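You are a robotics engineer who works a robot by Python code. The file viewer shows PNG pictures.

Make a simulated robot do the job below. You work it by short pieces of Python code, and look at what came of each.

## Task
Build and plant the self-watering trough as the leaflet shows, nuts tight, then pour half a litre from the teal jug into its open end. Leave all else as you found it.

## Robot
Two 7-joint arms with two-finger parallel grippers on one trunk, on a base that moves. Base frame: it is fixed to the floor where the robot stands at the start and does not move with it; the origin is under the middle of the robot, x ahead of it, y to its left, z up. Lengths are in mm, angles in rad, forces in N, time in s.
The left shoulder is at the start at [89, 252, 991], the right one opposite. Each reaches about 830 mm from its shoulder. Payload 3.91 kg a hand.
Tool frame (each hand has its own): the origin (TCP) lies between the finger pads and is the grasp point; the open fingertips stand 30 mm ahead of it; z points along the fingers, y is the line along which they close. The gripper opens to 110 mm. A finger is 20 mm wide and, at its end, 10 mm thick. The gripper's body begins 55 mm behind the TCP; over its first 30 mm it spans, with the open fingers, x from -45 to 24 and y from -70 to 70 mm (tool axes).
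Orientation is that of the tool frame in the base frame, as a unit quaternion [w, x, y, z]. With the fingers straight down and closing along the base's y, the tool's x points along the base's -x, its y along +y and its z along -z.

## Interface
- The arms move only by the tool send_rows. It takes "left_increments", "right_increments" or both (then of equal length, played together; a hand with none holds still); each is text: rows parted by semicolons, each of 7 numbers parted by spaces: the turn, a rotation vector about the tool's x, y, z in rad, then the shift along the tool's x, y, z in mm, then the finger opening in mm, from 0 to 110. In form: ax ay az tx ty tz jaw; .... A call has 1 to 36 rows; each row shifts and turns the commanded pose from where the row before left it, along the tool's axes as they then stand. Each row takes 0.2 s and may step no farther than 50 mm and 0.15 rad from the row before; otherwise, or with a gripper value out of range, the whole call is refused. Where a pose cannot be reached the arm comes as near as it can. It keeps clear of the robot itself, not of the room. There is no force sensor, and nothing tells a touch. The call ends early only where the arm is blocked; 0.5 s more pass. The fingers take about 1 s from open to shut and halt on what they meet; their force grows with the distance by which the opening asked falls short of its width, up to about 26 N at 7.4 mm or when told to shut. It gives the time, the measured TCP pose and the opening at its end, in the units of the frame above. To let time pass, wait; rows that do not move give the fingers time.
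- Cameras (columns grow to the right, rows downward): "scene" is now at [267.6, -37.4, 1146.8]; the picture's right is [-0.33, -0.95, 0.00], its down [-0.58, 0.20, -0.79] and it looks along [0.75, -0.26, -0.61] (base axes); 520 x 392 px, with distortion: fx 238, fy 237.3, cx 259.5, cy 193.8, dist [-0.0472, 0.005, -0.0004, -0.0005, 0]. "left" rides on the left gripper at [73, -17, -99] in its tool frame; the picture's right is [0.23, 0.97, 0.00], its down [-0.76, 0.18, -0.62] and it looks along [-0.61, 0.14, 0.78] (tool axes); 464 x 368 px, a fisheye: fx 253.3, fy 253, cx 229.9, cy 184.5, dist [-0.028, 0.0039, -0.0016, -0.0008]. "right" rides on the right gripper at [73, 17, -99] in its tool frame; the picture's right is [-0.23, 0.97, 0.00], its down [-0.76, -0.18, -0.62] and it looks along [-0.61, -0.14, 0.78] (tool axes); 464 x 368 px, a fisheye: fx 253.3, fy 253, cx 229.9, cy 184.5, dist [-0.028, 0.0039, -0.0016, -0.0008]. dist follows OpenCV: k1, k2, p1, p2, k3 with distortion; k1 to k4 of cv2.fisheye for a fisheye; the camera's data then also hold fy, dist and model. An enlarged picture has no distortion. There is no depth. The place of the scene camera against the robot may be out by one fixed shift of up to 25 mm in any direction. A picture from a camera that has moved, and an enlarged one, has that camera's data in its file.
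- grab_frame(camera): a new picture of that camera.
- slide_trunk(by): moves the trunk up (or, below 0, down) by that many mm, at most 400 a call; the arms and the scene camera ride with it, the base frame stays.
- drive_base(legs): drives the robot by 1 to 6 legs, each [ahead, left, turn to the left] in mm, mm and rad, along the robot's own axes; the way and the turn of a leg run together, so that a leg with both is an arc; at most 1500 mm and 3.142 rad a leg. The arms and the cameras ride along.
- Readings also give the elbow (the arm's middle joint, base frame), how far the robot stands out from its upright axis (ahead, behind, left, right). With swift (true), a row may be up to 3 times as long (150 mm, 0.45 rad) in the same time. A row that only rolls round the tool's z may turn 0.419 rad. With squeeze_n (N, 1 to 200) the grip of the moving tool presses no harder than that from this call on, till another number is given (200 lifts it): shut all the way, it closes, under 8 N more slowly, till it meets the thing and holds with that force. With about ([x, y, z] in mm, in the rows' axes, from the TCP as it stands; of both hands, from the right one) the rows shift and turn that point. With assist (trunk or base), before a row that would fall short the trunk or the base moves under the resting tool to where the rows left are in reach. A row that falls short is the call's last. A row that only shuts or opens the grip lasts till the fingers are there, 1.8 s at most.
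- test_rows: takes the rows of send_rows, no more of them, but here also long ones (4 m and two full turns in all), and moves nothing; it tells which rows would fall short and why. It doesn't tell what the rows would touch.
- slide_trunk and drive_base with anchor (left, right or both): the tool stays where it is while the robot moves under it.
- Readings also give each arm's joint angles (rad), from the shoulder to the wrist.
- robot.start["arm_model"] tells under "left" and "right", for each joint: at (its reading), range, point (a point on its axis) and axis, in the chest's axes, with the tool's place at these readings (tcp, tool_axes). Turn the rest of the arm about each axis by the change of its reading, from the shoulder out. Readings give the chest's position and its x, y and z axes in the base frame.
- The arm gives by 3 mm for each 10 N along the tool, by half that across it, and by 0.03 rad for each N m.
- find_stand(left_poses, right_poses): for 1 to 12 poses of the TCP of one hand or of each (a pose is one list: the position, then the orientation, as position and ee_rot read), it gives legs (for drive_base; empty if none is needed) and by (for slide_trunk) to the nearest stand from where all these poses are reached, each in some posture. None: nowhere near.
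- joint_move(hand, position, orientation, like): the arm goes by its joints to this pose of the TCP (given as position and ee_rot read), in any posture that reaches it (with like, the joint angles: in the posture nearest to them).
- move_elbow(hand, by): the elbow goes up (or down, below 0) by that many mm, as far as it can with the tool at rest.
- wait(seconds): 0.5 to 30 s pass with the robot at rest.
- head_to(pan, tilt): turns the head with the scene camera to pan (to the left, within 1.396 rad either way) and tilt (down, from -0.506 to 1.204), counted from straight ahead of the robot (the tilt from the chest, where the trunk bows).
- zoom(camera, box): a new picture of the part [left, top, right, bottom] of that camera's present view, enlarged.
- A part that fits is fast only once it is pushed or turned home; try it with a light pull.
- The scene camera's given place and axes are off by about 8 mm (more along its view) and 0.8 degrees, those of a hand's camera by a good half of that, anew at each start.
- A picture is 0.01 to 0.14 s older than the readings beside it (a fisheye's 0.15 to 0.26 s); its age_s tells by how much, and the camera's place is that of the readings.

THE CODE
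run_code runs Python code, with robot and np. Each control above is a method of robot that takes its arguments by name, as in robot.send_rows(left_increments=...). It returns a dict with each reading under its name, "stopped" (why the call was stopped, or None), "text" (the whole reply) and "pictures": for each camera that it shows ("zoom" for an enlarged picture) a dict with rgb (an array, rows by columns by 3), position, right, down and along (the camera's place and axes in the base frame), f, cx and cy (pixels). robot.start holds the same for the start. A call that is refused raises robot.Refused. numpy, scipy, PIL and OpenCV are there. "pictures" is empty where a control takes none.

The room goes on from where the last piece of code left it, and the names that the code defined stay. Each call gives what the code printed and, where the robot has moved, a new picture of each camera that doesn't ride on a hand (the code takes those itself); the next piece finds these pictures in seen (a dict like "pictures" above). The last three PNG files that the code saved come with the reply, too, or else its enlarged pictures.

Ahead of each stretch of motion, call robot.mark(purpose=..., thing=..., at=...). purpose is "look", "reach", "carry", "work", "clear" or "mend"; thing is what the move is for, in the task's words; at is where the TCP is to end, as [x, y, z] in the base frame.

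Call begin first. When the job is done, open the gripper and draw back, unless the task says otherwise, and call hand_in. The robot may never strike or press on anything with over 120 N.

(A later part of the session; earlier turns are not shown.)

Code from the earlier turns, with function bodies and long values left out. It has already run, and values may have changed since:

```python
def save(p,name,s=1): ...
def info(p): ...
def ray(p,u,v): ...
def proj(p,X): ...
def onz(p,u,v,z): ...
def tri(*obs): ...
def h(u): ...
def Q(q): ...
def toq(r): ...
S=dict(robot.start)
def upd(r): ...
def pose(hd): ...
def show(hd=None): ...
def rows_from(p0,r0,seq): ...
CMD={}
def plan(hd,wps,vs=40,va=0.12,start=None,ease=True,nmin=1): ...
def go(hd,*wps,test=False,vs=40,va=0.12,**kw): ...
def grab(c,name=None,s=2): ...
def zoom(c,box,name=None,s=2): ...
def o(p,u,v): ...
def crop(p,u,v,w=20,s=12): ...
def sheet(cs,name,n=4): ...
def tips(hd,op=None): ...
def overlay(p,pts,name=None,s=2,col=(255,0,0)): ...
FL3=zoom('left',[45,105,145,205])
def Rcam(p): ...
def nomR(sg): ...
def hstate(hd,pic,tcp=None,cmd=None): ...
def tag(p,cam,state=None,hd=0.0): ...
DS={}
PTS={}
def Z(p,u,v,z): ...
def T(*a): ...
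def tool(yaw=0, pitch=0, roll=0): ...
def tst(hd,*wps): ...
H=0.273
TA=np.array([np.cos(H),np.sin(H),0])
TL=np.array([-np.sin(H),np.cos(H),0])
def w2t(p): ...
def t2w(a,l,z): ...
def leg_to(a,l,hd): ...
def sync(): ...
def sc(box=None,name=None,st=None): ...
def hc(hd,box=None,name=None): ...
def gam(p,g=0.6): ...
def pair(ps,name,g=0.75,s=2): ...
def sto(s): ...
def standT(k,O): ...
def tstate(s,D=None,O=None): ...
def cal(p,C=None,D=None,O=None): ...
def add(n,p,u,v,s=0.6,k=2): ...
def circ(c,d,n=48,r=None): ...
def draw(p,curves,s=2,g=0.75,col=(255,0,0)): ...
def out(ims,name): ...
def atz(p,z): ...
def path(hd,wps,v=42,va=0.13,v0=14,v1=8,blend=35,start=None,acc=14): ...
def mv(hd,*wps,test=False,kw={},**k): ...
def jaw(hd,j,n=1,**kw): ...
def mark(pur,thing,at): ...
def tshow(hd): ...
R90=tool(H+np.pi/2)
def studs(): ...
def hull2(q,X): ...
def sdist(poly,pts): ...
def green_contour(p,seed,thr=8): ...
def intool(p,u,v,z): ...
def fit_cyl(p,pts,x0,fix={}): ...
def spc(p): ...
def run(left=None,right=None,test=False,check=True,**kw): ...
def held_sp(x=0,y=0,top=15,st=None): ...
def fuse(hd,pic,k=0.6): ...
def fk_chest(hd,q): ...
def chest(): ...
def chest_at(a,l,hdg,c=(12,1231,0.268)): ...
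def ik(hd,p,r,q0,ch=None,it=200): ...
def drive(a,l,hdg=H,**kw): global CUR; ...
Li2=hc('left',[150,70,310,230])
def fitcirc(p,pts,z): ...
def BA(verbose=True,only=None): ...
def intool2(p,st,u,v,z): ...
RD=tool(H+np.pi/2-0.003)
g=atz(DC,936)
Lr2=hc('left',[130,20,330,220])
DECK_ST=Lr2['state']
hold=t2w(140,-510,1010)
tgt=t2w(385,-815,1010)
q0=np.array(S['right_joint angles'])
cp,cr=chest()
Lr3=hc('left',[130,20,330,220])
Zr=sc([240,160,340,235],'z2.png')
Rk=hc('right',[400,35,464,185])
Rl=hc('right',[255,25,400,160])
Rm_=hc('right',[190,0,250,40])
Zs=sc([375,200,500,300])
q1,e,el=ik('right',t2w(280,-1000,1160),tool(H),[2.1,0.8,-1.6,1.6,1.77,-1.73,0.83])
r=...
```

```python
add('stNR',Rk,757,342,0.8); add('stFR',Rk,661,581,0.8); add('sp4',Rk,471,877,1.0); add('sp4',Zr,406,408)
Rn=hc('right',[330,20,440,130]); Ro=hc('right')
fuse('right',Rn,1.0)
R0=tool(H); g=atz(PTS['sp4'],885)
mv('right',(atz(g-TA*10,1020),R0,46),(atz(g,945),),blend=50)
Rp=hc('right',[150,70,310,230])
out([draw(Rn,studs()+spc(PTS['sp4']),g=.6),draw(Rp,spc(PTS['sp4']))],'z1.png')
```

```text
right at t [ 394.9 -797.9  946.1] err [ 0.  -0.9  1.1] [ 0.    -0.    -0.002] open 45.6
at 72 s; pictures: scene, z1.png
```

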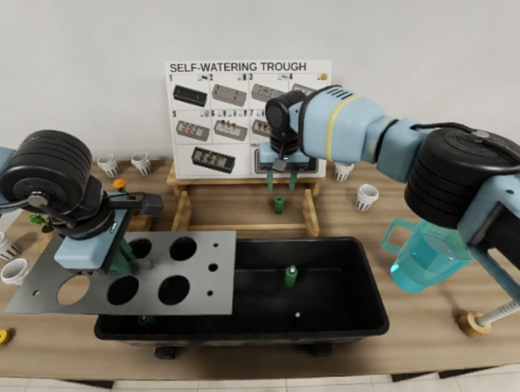

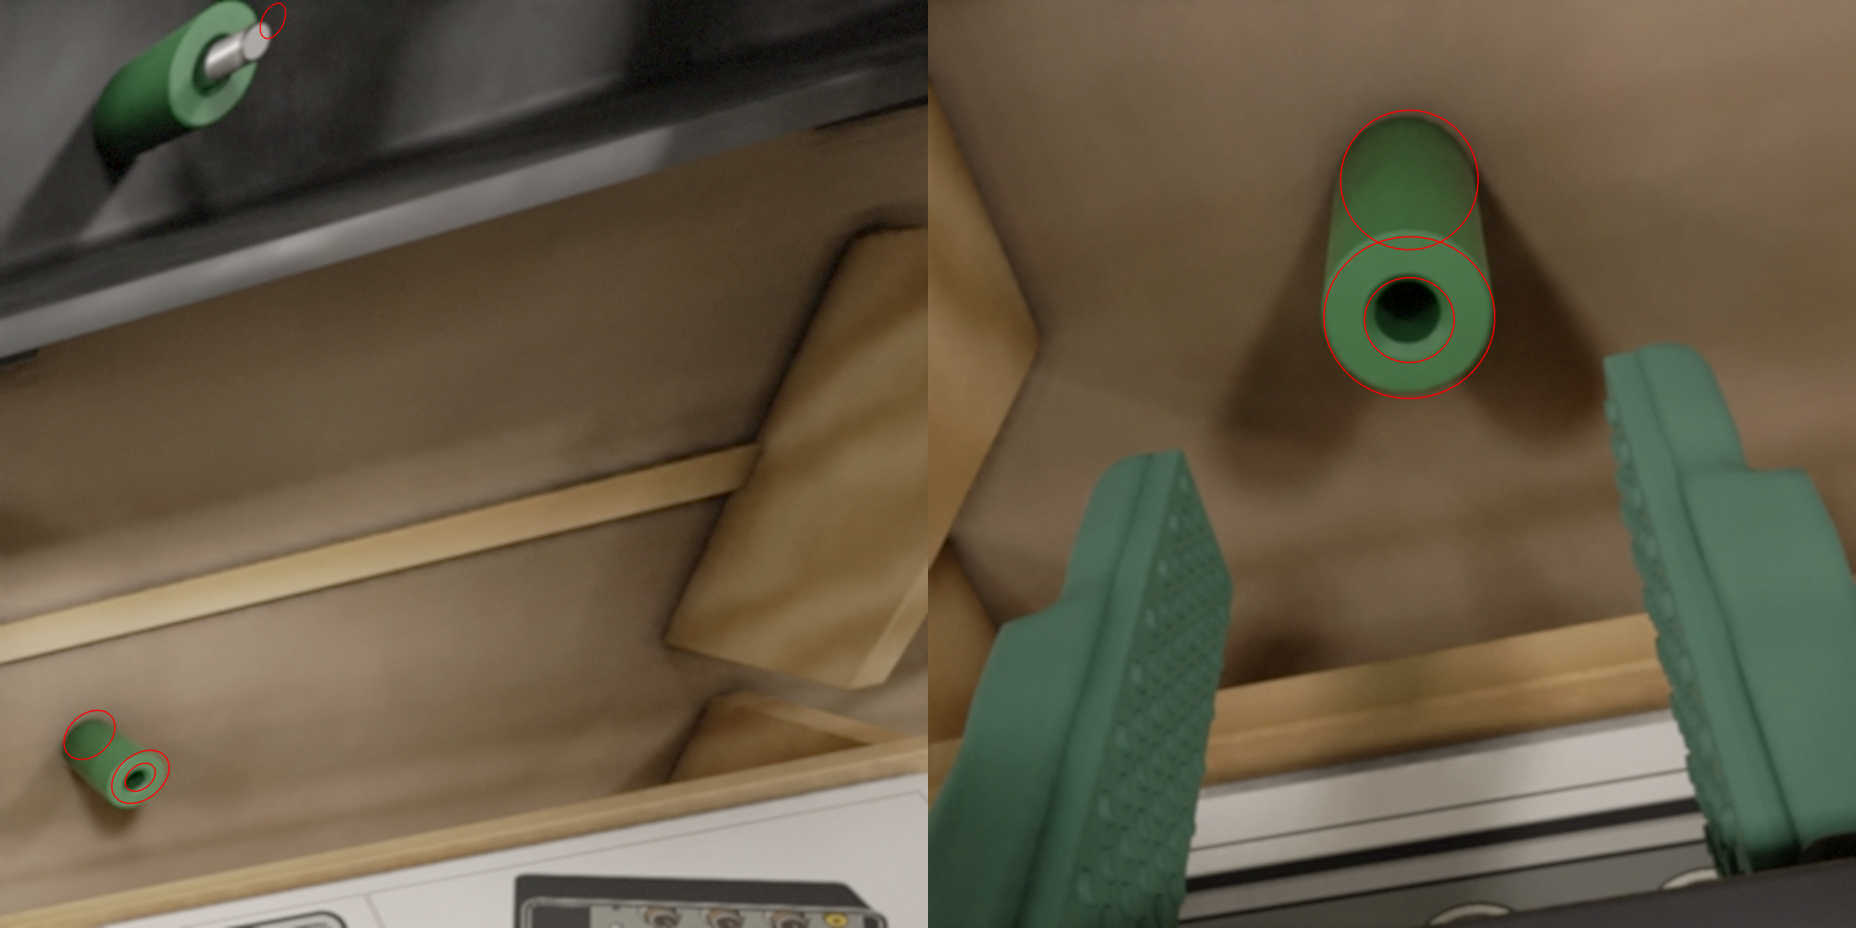

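```python
add('stFR',Rn,257,41,0.8); add('sp4',Rn,136,781,0.8); add('sp4',Rp,1407-928,316)
BA(only=['sp4','stFL','stNL','stFR','stNR','ftop'])
fuse('right',Rp)
g=atz(Z(Rp,479,316,871),885)
run(right=path('right',[(g,R0,40)])+[(g,R0,0)])
mark('carry','spacer',atz(PTS['stNR'],890))
mv('right',(atz(g,1025),),(atz(PTS['stNR'],1025),),(atz(PTS['stNR'],1004),),blend=40)
Rd=hc('right',[175,85,295,205]); Zp=sc([265,275,335,335])
cs=held_sp(0,0,14,st=Rd['state'])+studs()
out([draw(Rd,cs,g=.6),draw(Zp,cs,g=.6)],'z1.png')
```

```text
W dcNR s44.2 [-0.099  1.683] mm [-0.08   1.355]
chi2 231.2600451068636 170 stands {0: array([-1.329, -0.144, -0.001]), 1: array([ 0.756, -0.349,  0.001])}
left [-1.014  0.901  0.748] [-0.343  0.255 -0.231] [] sd [0.313 0.289 0.365] [0.084 0.068 0.065]
right [ 0.184 -0.609  0.77 ] [-0.188 -0.363 -0.17 ] [] sd [0.447 0.405 0.394] [0.137 0.118 0.093]
scene [ 4.363 -0.937  2.305] [-0.278  0.669  0.665] [ -2.586   6.64  -18.775] sd [3.097 3.979 4.23 ] [0.084 0.082 0.075]
ftop t [   64.227 -1181.21    972.32 ] sd [0.834 1.501 1.421]
sp4 t [ 394.273 -796.856  871.121] sd [0.524 0.42  0.566]
stFL t [ 175.228 -514.643  888.113] sd [0.302 0.342 0.496]
stFR t [ 174.586 -805.825  903.139] sd [0.361 0.348 0.495]
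stNL t [  84.914 -514.615  903.103] sd [0.33  0.384 0.513]
stNR t [  84.136 -805.745  888.034] sd [0.401 0.395 0.507]
right at t [ 396.2 -797.6  884.8] err [ 2.  -0.1 -0.2] [-0.002  0.002 -0.002] open 21.3
right at t [  84.3 -804.5 1003.9] err [-0.2  1.2 -0.1] [-0.002  0.002 -0.002] open 21.4
at 76 s; pictures: scene, z1.png
```

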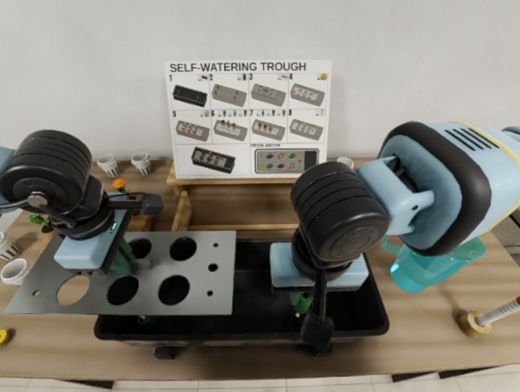

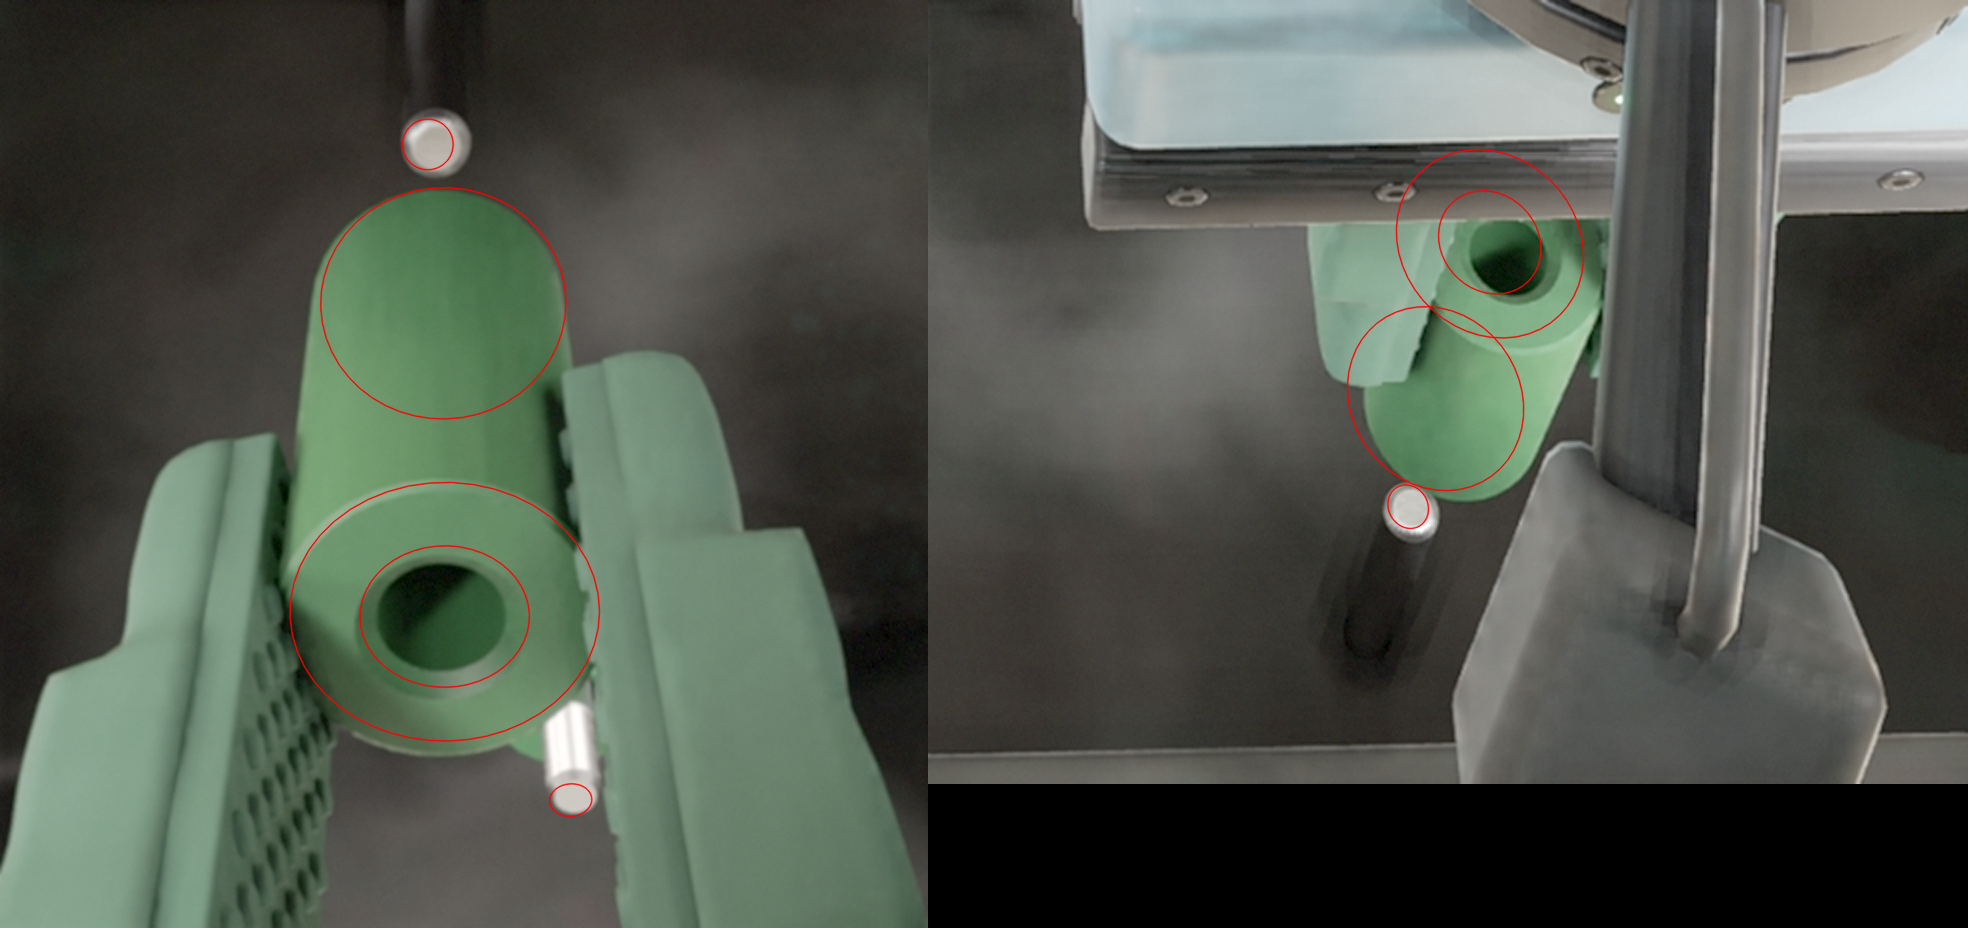

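```python
add('stNR',Rd,436,146); add('stFR',Rd,573,798)
fuse('right',Rd)
sp=intool(Rd,441,626,13.3); st=Z(Rd,436,146,888); print(sp,w2t(st))
c0=st-R0.apply([sp[0],sp[1],0])+TL*0.3+TA*0.4
mark('work','spacer',atz(c0,889))
mv('right',(atz(c0,972),R0),(atz(c0,944),),v=20,v1=5,acc=4)
Rh=hc('right',[175,85,295,205])
out([draw(Rh,held_sp(sp[0],sp[1],13.3,st=Rh['state'])+[circ(st,6)],g=.6)],'z1.png')
```

```text
[-0.173 -0.28  13.3  ] [  84.591 -804.796  888.   ]
right at t [  86.4 -807.2  943.6] err [ 2.3 -2.4 -0.4] [-0.004  0.001 -0.002] open 21.4
at 78 s; pictures: scene, z1.png
```

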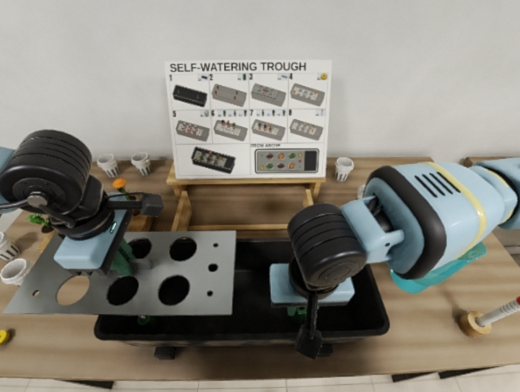

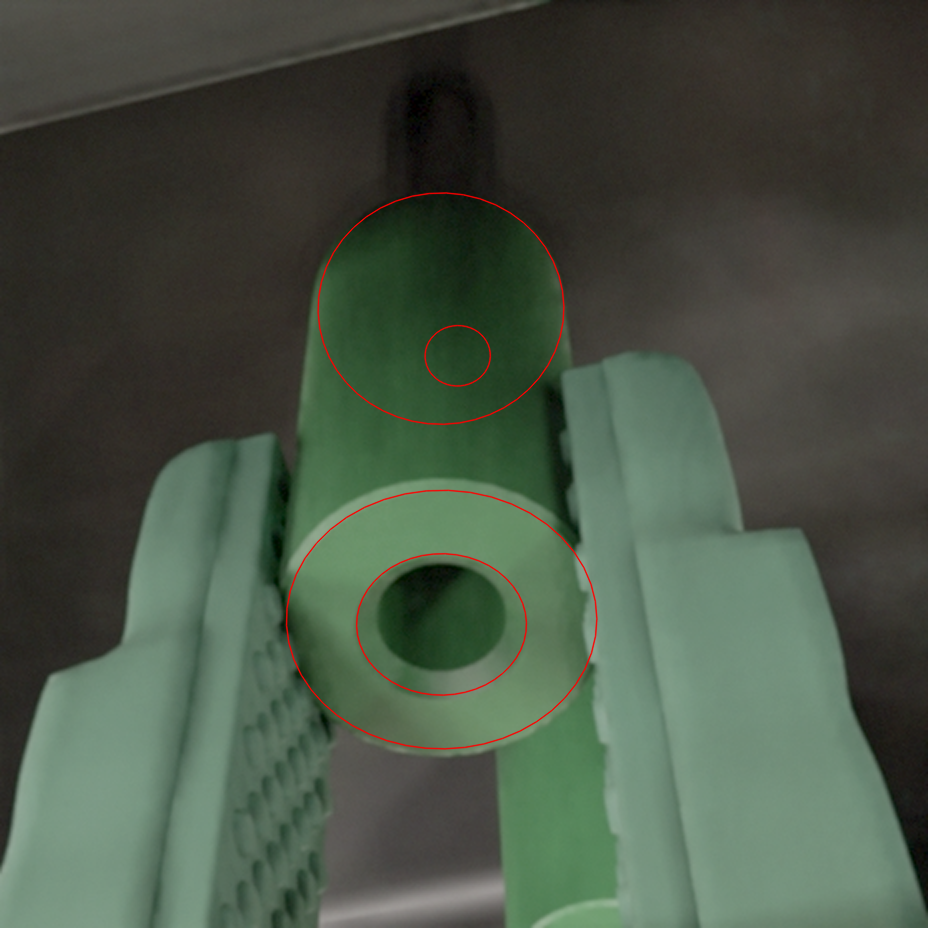

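```python
g=atz(c0,889)
run(right=path('right',[(g,)],v=25,v1=5,acc=5)+[(g,R0,42)])
mark('clear','spacer',t2w(130,-935,1060))
mv('right',(atz(g,1000),R0,46),(t2w(130,-935,1060),R90,100),blend=45)
Zt=sc([255,250,335,330])
out([draw(Zt,studs(),g=.6)],'z2.png')
# deck pose in the left tool frame
tp,tr=tstate(DECK_ST); DH={n:tr.inv().apply(PTS['d'+n]-tp) for n in('NL','FL','NR','FR')}; print(DH)
SCt=np.mean([PTS[n] for n in('stNL','stFL','stNR','stFR')],0)
Lt=hc('left',[130,20,330,220]); fuse('left',Lt)
RD2=tool(H+np.pi/2-0.002)*(RD.inv()*tr)
dc=np.mean(list(DH.values()),0); tg=atz(SCt,925)-RD2.apply(dc); print(w2t(tg))
mark('carry','deck',atz(tg,912))
mv('left',(atz(tg,1005),RD2),(tg,),blend=25,v=32,v1=5,acc=8)
Lt=hc('left',[130,20,330,220])
Zu=sc([120,245,335,345])
def deckholes(st):
    tp,tr=tstate(st); return [circ(tp+tr.apply(v),10) for v in DH.values()]
out([draw(Zu,studs()+deckholes(Lt['state']),g=.7)],'z1.png')
```

```text
right at t [  85.1 -806.3  887.1] err [ 0.8 -1.9 -1.9] [-0.     0.002  0.006] open 42.5
right at t [ 130.  -939.2 1059.5] err [ 1.1 -4.1 -0.5] [ 0.002 -0.001  0.002] open 99.7
{'NL': array([-144.763,   44.724,   34.541]), 'FL': array([-144.52 ,  -46.099,   34.332]), 'NR': array([145.993,  45.562,  33.058]), 'FR': array([146.513, -45.111,  32.683])}
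[ 129.572 -659.583  958.658]
left at t [ 129.3 -658.7  958.3] err [-0.5  0.8 -0.4] [ 0.002  0.001 -0.   ] open 7.7
at 86 s; pictures: scene, z2.png, z1.png
```

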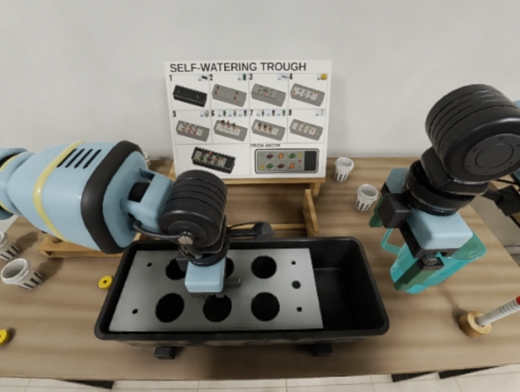

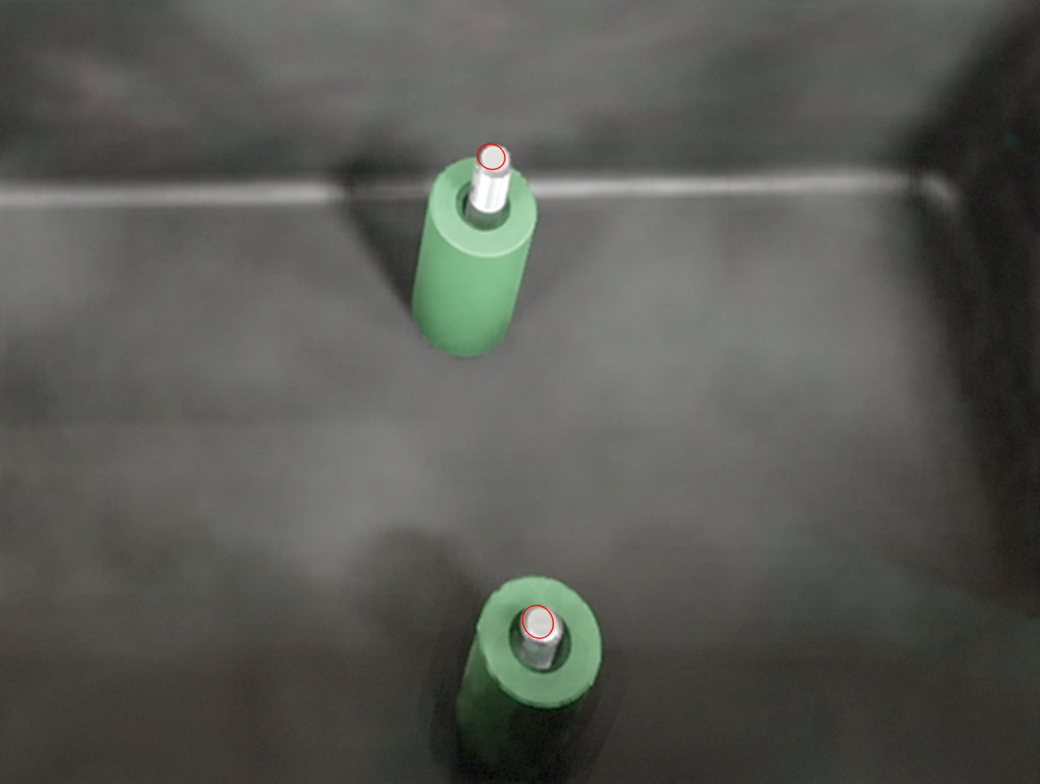

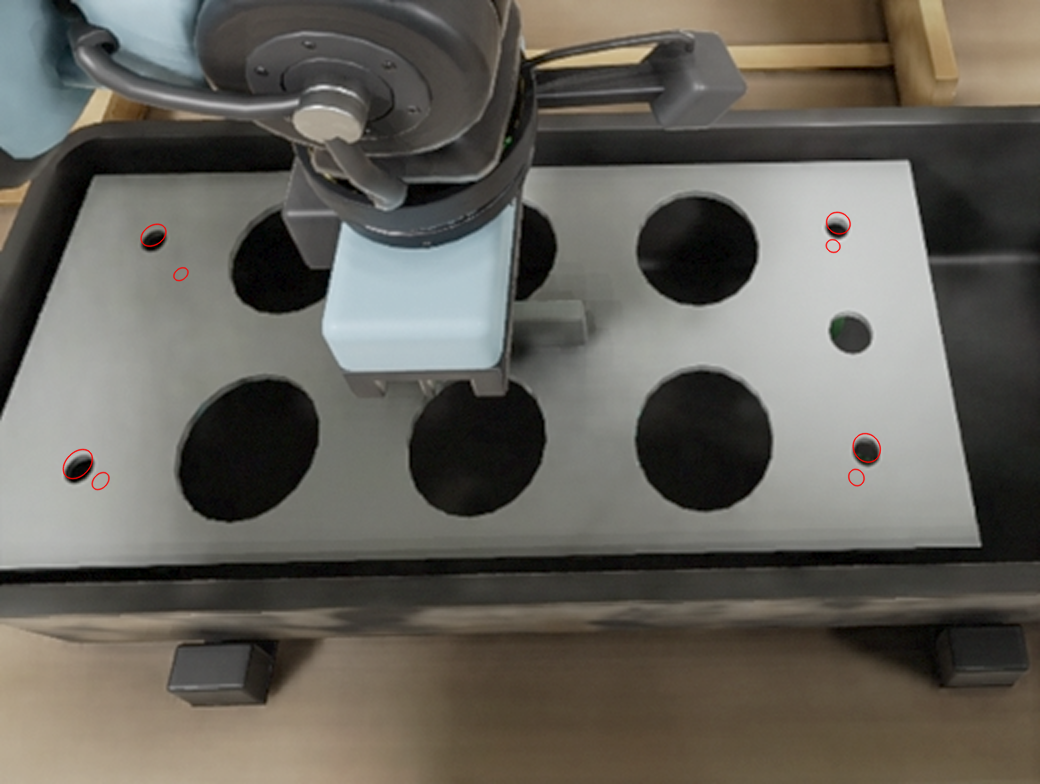

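```python
tp,tr=fuse('left',Lt,0.3)
tg2=atz(SCt,909)-RD2.apply(dc)+TA*0.7
mv('left',(tg2,RD2),v=10,v0=8,v1=5)
Lt=hc('left',[130,20,330,220])
def near(p,X,w=22,ar=0.75):
    u,v=proj(cal(p),X); return [u-w,v-w*ar,u+w,v+w*ar]
Sx=sc(); cs=studs()+deckholes(Lt['state'])
Zv=sc(near(Sx,PTS['stNL'])); Zw=sc(near(Sx,PTS['stFR']))
out([draw(Zv,cs,s=1.8),draw(Zw,cs,s=1.8)],'z1.png')
Rx=hc('right'); Ry=hc('right',near(Rx,(PTS['stFR']+PTS['stNR'])/2,60,1))
out([draw(Ry,cs)],'z2.png')
```

```text
left at t [ 129.1 -659.2  941.9] err [-1.2  0.  -0.8] [ 0.001 -0.001 -0.   ] open 7.7
at 86 s; pictures: scene, z1.png, z2.png
```

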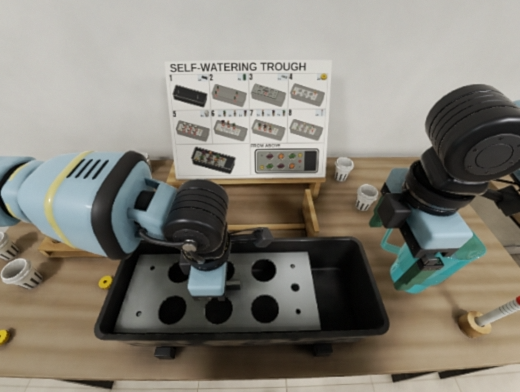

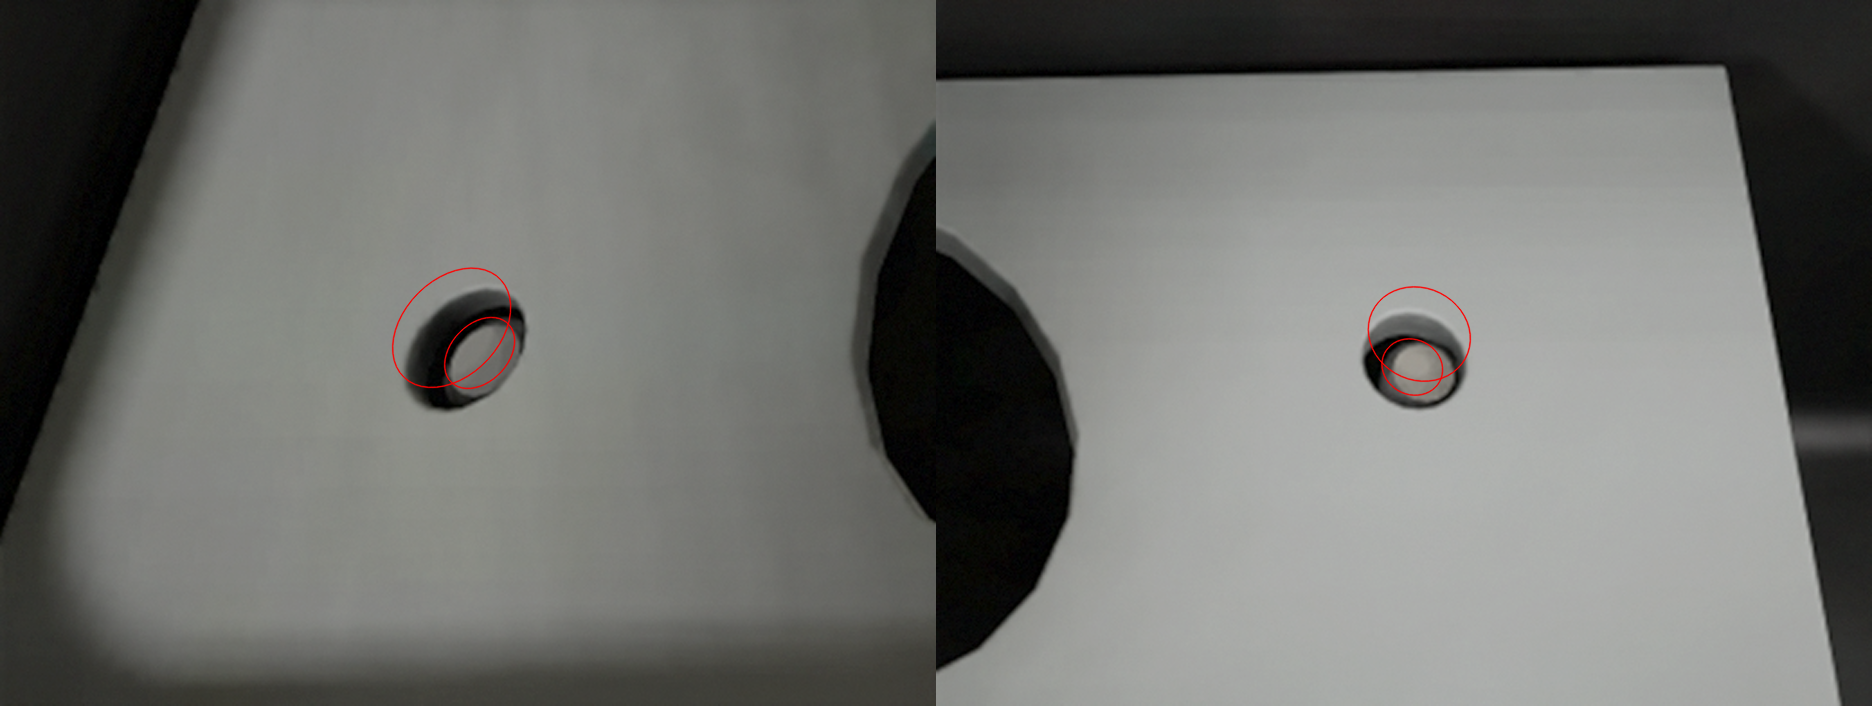

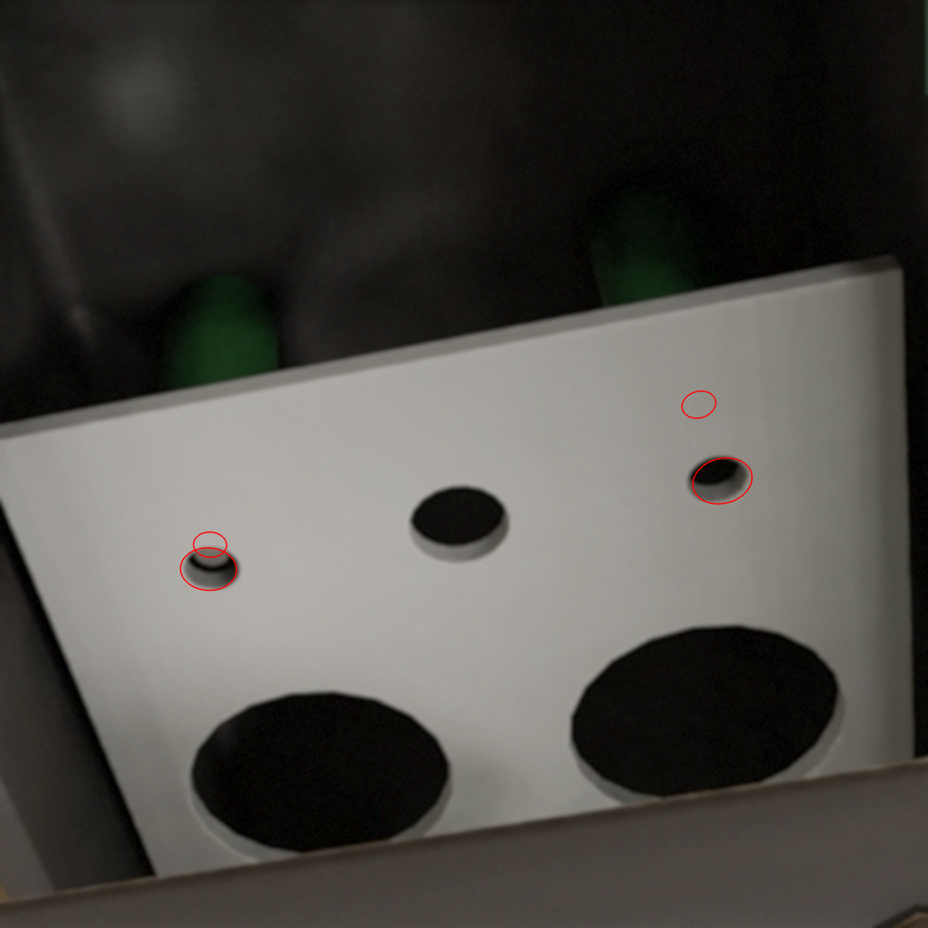

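```python
def h2(u,k): return (u+.5)/k-.5
def Zk_(p,u,v,z,k): return onz(cal(p),h2(u,k),h2(v,k),z)
hF,e=tri((cal(Zw),h2(478,1.8),h2(360,1.8)),(cal(Ry),h(211),h(569))); print('hole FR',w2t(hF),e)
sF,e=tri((cal(Zw),h2(482,1.8),h2(371,1.8)),(cal(Ry),h(211),h(552))); print('stud FR',w2t(sF),e)
for zd in(905,907,909):
    print(zd,'FR',w2t(Zk_(Zw,478,360,zd,1.8))-w2t(Zk_(Zw,482,371,903,1.8)),'NL',w2t(Zk_(Zv,465,349,zd,1.8))-w2t(Zk_(Zv,484,360,903,1.8)),
      'span',np.linalg.norm(Zk_(Zw,478,360,zd,1.8)-Zk_(Zv,465,349,zd,1.8)),np.linalg.norm(Zk_(Zw,482,371,903,1.8)-Zk_(Zv,484,360,903,1.8)))
```

```text
hole FR [ 173.54  -805.095  908.575] [0.9, 0.9]
stud FR [ 173.722 -805.961  905.136] [0.6, 0.6]
905 FR [0.168 0.581 2.   ] NL [0.356 1.093 2.   ] span 305.1748309163202 304.74017046000824
907 FR [-0.843  0.904  4.   ] NL [-0.263  0.143  4.   ] span 303.8422719282816 304.74017046000824
909 FR [-1.853  1.228  6.   ] NL [-0.882 -0.807  6.   ] span 302.50971294024305 304.74017046000824
at 86 s; pictures: none, as the robot has not moved
```

```python
mark('work','deck',atz(tg2,914))
c0=CMD['left'][0]+TA*0.5-TL*0.5
mv('left',(c0-[0,0,1],),(c0-[0,0,11],),v=4,v0=4,v1=3)
Zu=sc([120,245,335,345]); Lt=hc('left',[130,20,330,220])
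out([draw(Zu,studs()+deckholes(Lt['state']),g=.7)],'z1.png')
```

```text
left at t [ 129.4 -659.8  930.7] err [-1.4 -0.1 -1. ] [ 0.002  0.001 -0.   ] open 7.7
at 87 s; pictures: scene, z1.png
```

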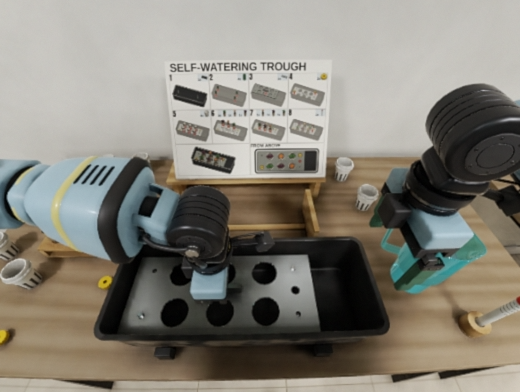

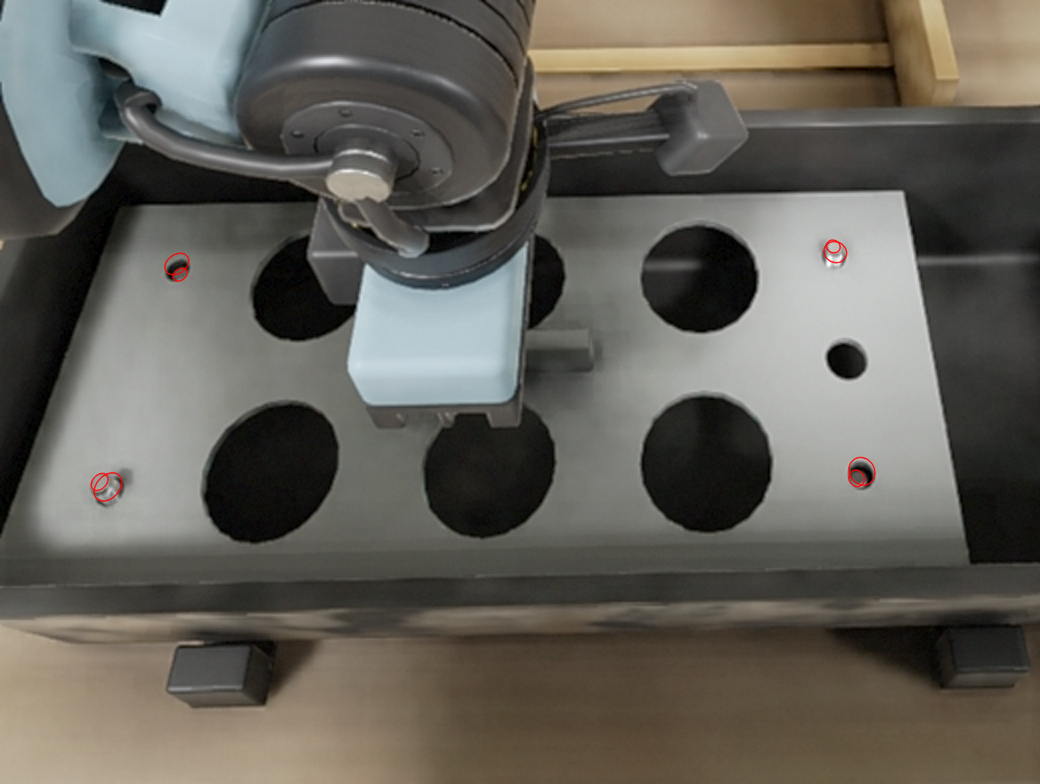

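```python
c1=CMD['left'][0]-[0,0,17.5]
run(left=path('left',[(c1,)],v=6,v0=5,v1=3,acc=2)+[(c1,CMD['left'][1],30)])
def intoolx(p,u,v,x,ax=0):
    q=cal(p); tp,tr=tstate(p['state']); o,r=ray(q,h(u),h(v)); o=tr.inv().apply(o-tp); r=tr.inv().apply(r); return o+r*(x-o[ax])/r[ax]
print([intoolx(FL3,u,v,10).round(1) for u,v in[(745,222),(620,350),(525,352),(400,475),(320,540),(138,705)]])
for zb in(816,818,820,822):
    uv=proj(cal(Li2),circ(atz(PTS['nut1'],zb),30,200)); print(zb,(uv[:,1].min()+.5)*2-.5)
uv=proj(cal(Li2),circ(PTS['nut1'],30,200)); print('top',(uv.min(0)+.5)*2-.5,(uv.max(0)+.5)*2-.5)
for yw in(1.57,2.3,3.0,3.6,4.2):
    print(yw,ik('left',atz(PTS['nut2'],850),tool(H+yw),np.array(S['left_joint angles'])+[0,0,0,0,0,0,yw-1.57])[0], ik('left',atz(PTS['stFR'],930),tool(H+yw),np.array(S['left_joint angles'])+[0,0,0,0,0,0,yw-1.57])[0][6], ik('left',atz(PTS['stNL'],930),tool(H+yw),np.array(S['left_joint angles'])+[0,0,0,0,0,0,yw-1.57])[0][6])
Zu=sc([120,245,335,345],'z1.png')
```

```text
left at t [ 127.3 -660.8  918. ] err [-3.2 -1.6  3.8] [0.005 0.001 0.003] open 28.5
[array([ 10. , -63.5,  27.5]), array([ 10. , -63.6,   3.2]), array([ 10. , -68.8,   0.4]), array([ 10. , -68.5, -16.4]), array([ 10., -69., -24.]), array([ 10. , -69.2, -39.2])]
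816 668.4936473680289
818 674.2337303753515
820 680.0373553234306
822 685.9055831856879
top [184.83  714.774] [324.198 816.632]
1.57 [ 1.692  1.121 -1.974  1.889 -1.822  1.088 -0.723] -0.010094147086247748 -0.11343808825933015
2.3 [ 1.692  1.121 -1.974  1.889 -1.822  1.088  0.007] 0.7198379074958386 0.6164093275151984
3.0 [ 1.692  1.121 -1.974  1.889 -1.822  1.088  0.707] 1.4198532195598075 1.3163006957942591
3.6 [ 1.692  1.121 -1.974  1.889 -1.822  1.088  1.307] 2.019924846578943 1.9162775006640214
4.2 [ 1.692  1.121 -1.974  1.889 -1.822  1.088  1.907] 2.6200248565074022 2.516328486144733
at 89 s; pictures: scene, z1.png
```

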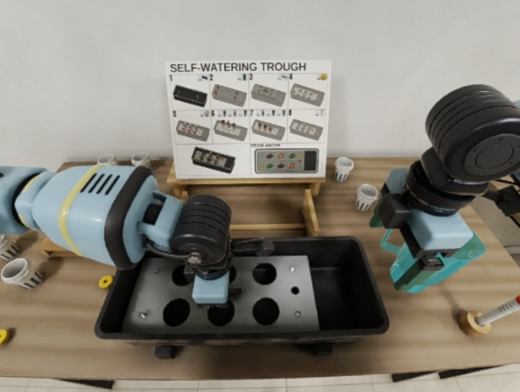

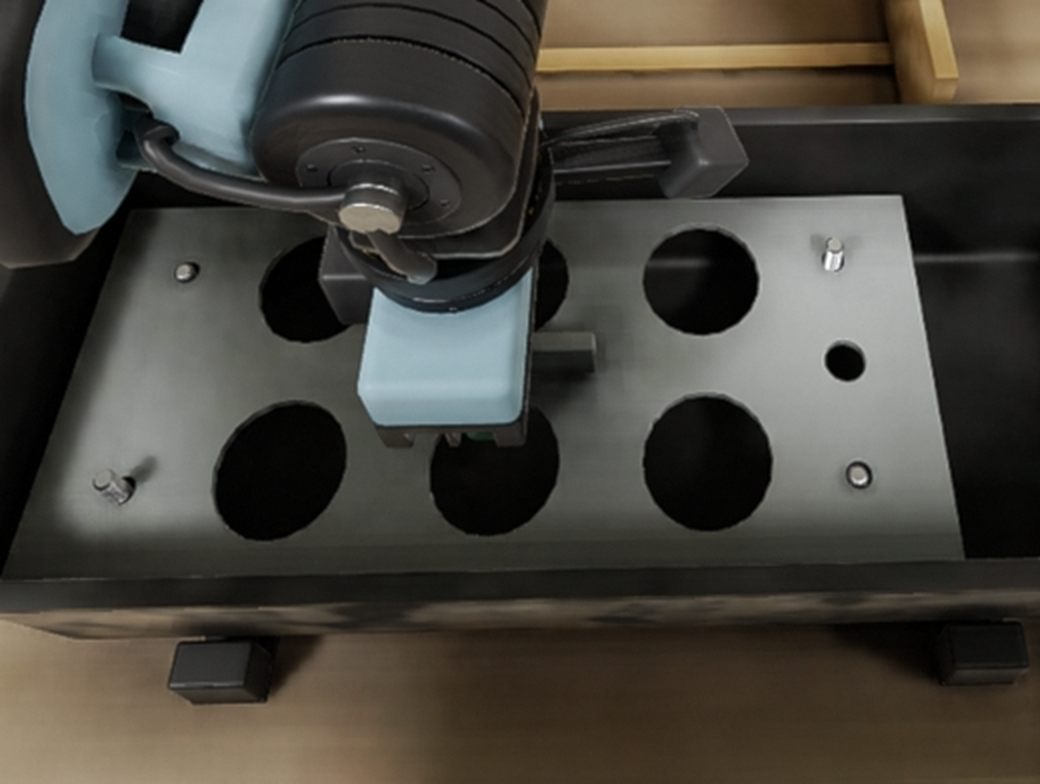

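```python
def Y(y): return tool(H+y)
p=CMD['left'][0]; n2=atz(PTS['nut2'],850)
mark('reach','nut',n2)
mv('left',(atz(p,1000),Y(2.0),44),(atz(p*0.45+n2*0.55,1005),Y(3.3),46),(atz(n2,1000),Y(4.4)),(atz(n2,915),Y(4.62),48),va=0.145,blend=40)
tshow('left')
Lu=hc('left',[150,70,310,230])
def nutc(p): return [circ(p,30),circ(p,8.6),circ(p-[0,0,10],30)]
out([draw(Lu,nutc(PTS['nut2']))],'z1.png')
Sx=sc(); Zv=sc(near(Sx,PTS['stNL'],25)); Zw=sc(near(Sx,PTS['stFR'],25))
cs=studs()+[circ(atz(PTS[n],886),10) for n in('stNL','stFR')]
out([draw(Zv,cs,s=1.8),draw(Zw,cs,s=1.8)],'z2.png')
Rx=hc('right'); Ry=hc('right',near(Rx,(PTS['stFR']+PTS['stNR'])/2,50,1))
out([draw(Ry,cs)],'z3.png')
```

```text
left at t [ 177.4 -378.5  917.8] err [-1.5 -1.7  2.8] [ 0.006  0.001 -0.004] open 47.4
left t [ 177.431 -378.455  917.8  ] q [1.663, 1.204, -1.742, 1.993, -1.765, 1.302, 2.309] elbow [ -39.75  -179.428 1193.2  ] [5.236, -0.698]
at 94 s; pictures: scene, z1.png, z2.png, z3.png
```

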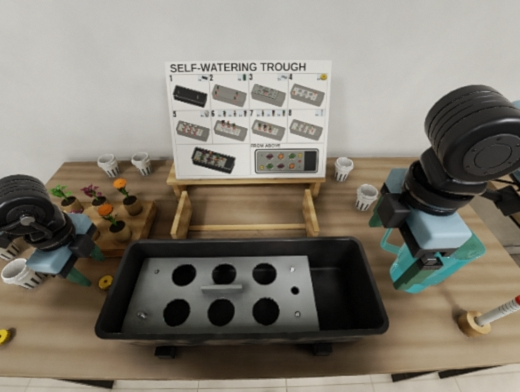

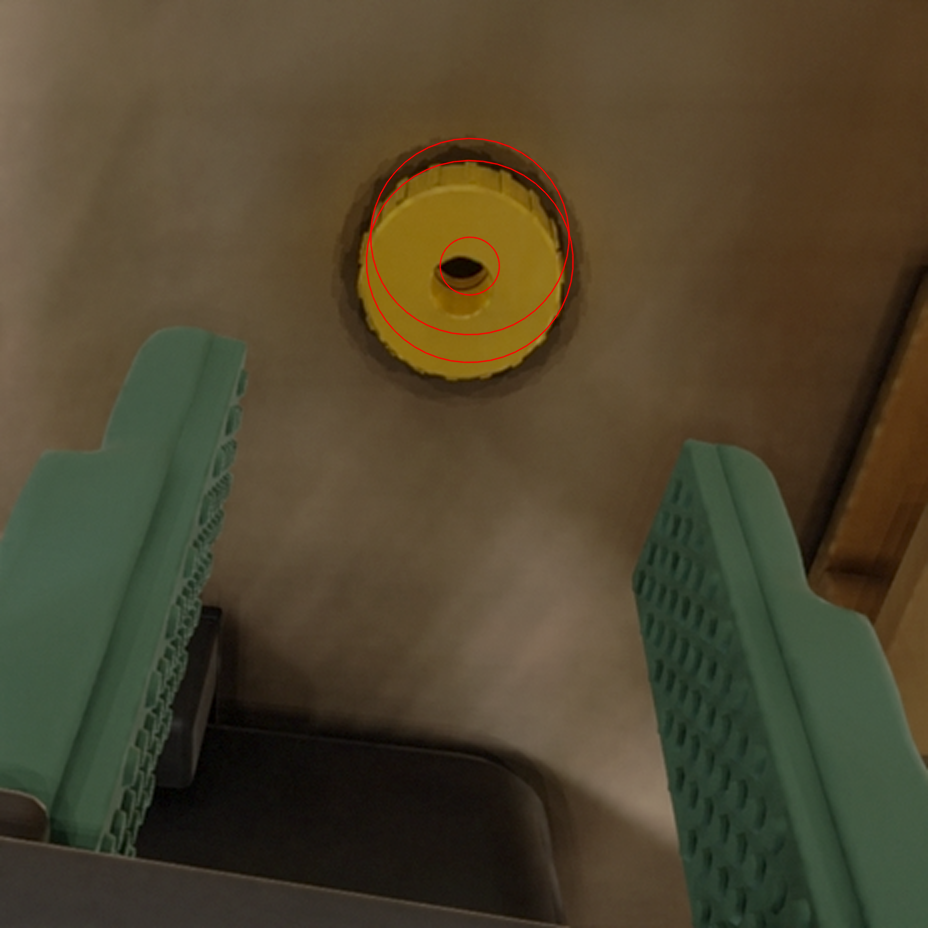

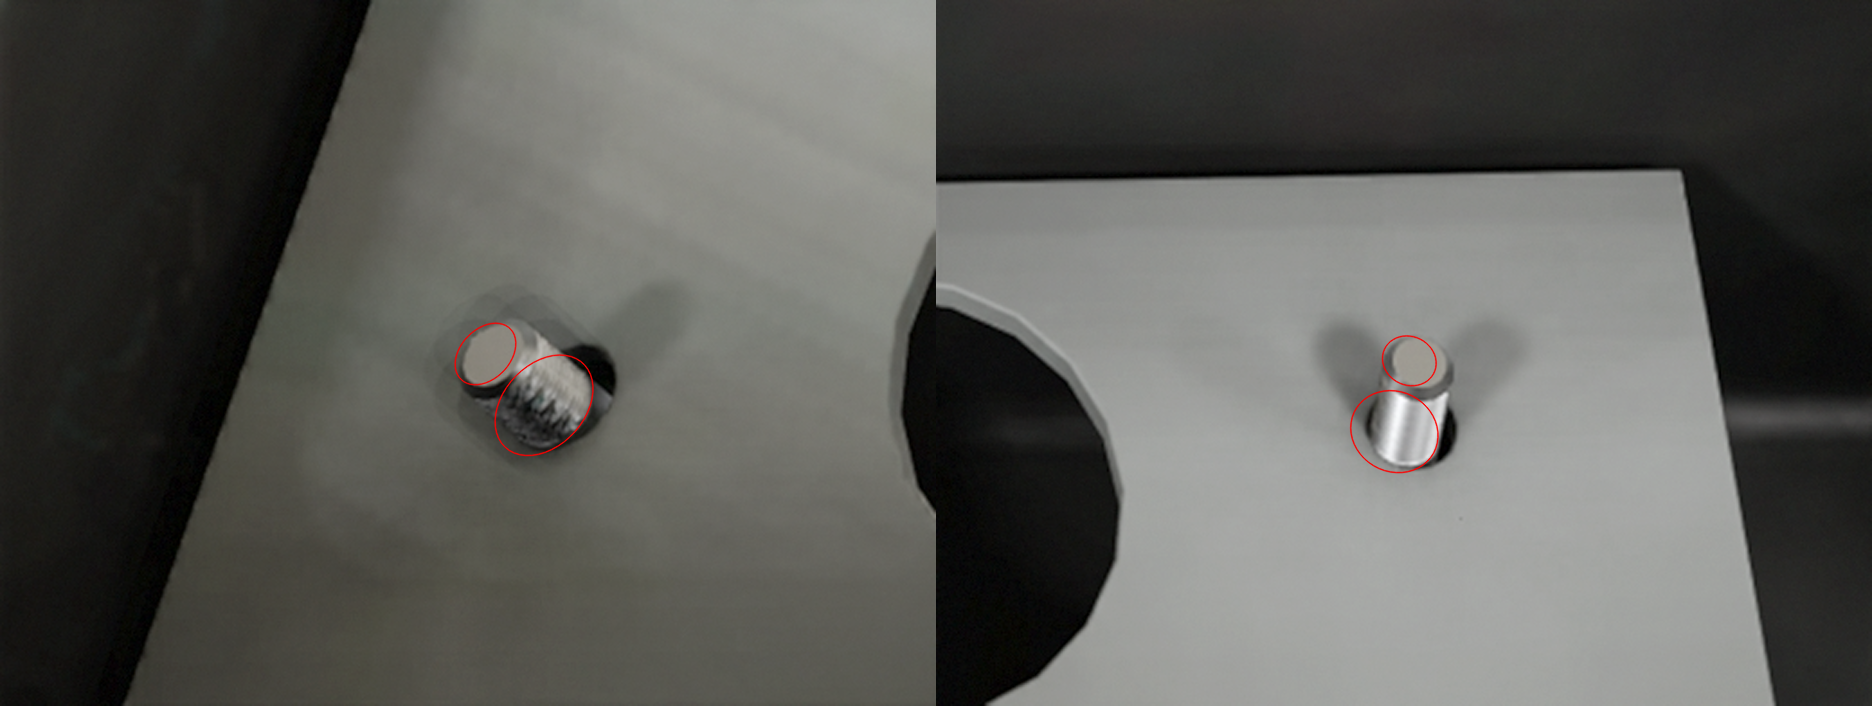

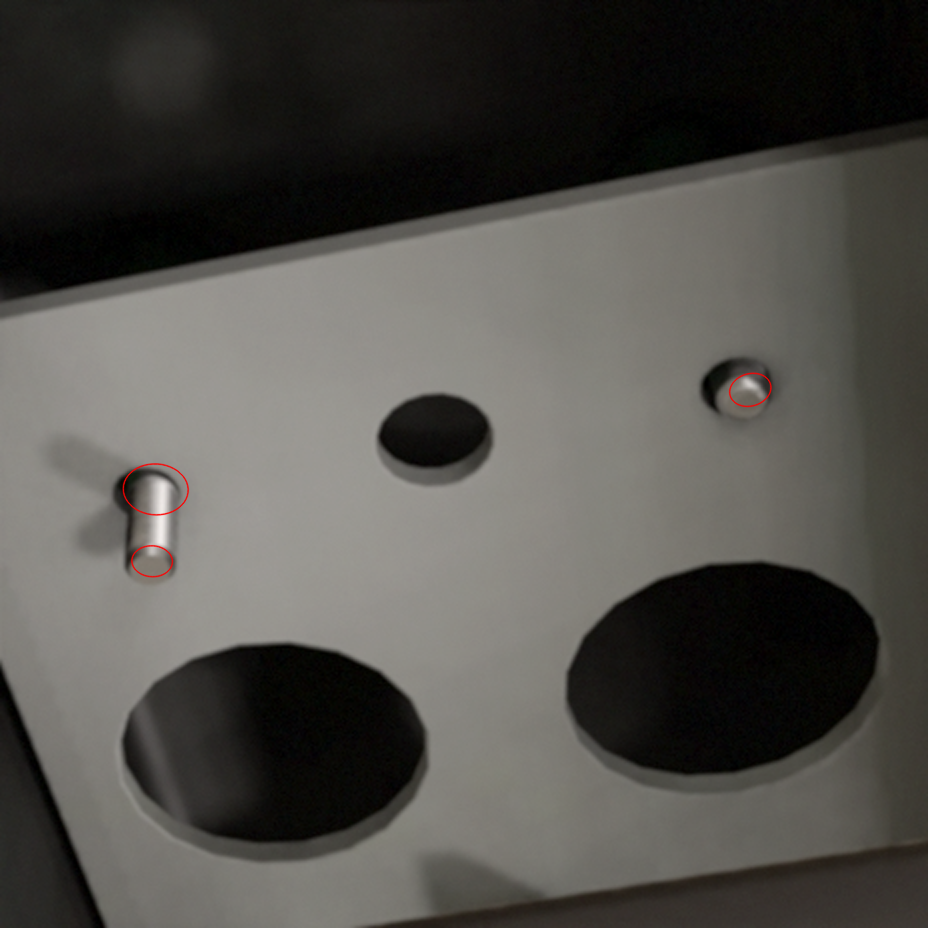

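```python
add('nut2',Lu,461,286); add('stFR',Ry,151,567,0.8); add('stNR',Ry,744,399,1.0); add('stNL',Zv,489,354,0.8,1.8); add('stFR',Zw,1417-936,361,0.8,1.8)
BA(only=['nut1','nut2','stFL','stNL','stFR','stNR','sp1'])
print(DS[Lu['state']], w2t(Z(Lu,461,286,PTS['nut2'][2])))
```

```text
W stFR r12.9 [-1.529 -0.127] mm [-1.109 -0.092]
W dcNR r12.9 [1.786 0.519] mm [1.255 0.364]
W dcNR s44.2 [-0.064  1.573] mm [-0.052  1.264]
chi2 260.27930522733817 184 stands {0: array([-0.876, -0.392, -0.001]), 1: array([ 0.787, -0.535,  0.001])}
left [-0.861  0.966  0.69 ] [-0.357  0.234 -0.249] [] sd [0.299 0.284 0.353] [0.084 0.067 0.063]
right [ 0.372 -0.847  0.552] [-0.187 -0.276 -0.177] [] sd [0.387 0.383 0.374] [0.109 0.105 0.082]
scene [ 4.769 -1.501  3.348] [-0.252  0.633  0.684] [ -3.527   6.948 -18.89 ] sd [3.032 3.959 4.174] [0.083 0.077 0.068]
nut1 t [  58.194 -199.966  832.291] sd [0.397 0.421 0.568]
nut2 t [ 179.189 -377.889  832.383] sd [0.323 0.326 0.572]
sp1 t [  43.144 -328.021  871.658] sd [0.321 0.351 0.481]
stFL t [ 175.163 -514.932  888.71 ] sd [0.254 0.285 0.432]
stFR t [ 174.431 -805.711  903.545] sd [0.293 0.28  0.411]
stNL t [  84.987 -514.866  903.533] sd [0.27  0.323 0.438]
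stNR t [  84.293 -805.407  888.647] sd [0.299 0.306 0.436]
[ 0.066  1.843 -0.409  0.001 -0.     0.   ] [ 179.153 -378.004  832.383]
at 94 s; pictures: none, as the robot has not moved
```

```python
fuse('left',Lu)
g=atz(PTS['nut2'],851.5)
run(left=path('left',[(g,Y(4.62),44)],v=30,v1=6)+[(g,Y(4.62),0)])
Ln1=hc('left',[175,105,285,215])
mark('carry','nut',atz(PTS['stFR'],930))
mv('left',(atz(g,990),),(atz(PTS['stFR'],990),Y(4.4)),(atz(PTS['stFR'],985),),blend=30)
tshow('left')
Ln2=hc('left',[175,105,285,215])
def held_nut(c,st):
    tp,tr=tstate(st); c=np.array(c,float); return [circ(tp+tr.apply(c),30,r=tr),circ(tp+tr.apply(c),8.6,r=tr),circ(tp+tr.apply(c+[0,0,10]),30,r=tr),circ(tp+tr.apply(c+[0,0,16]),8.6,r=tr)]
out([draw(Ln1,held_nut([0,0,19],Ln1['state'])),draw(Ln2,held_nut([0,0,19],Ln2['state'])+studs())],'z1.png')
```

```text
left at t [ 178.6 -378.3  850.1] err [-0.4 -0.5 -1.4] [0.001 0.002 0.001] open 27.6
left at t [ 173.6 -805.7  984. ] err [-0.8 -0.3 -1. ] [-0.003 -0.003  0.003] open 27.6
left t [ 173.583 -805.741  984.   ] q [1.759, 0.042, -1.635, 1.613, -1.655, 1.503, 2.84] elbow [ 147.087 -500.181 1196.5  ] [5.76, -0.175]
at 100 s; pictures: scene, z1.png
```

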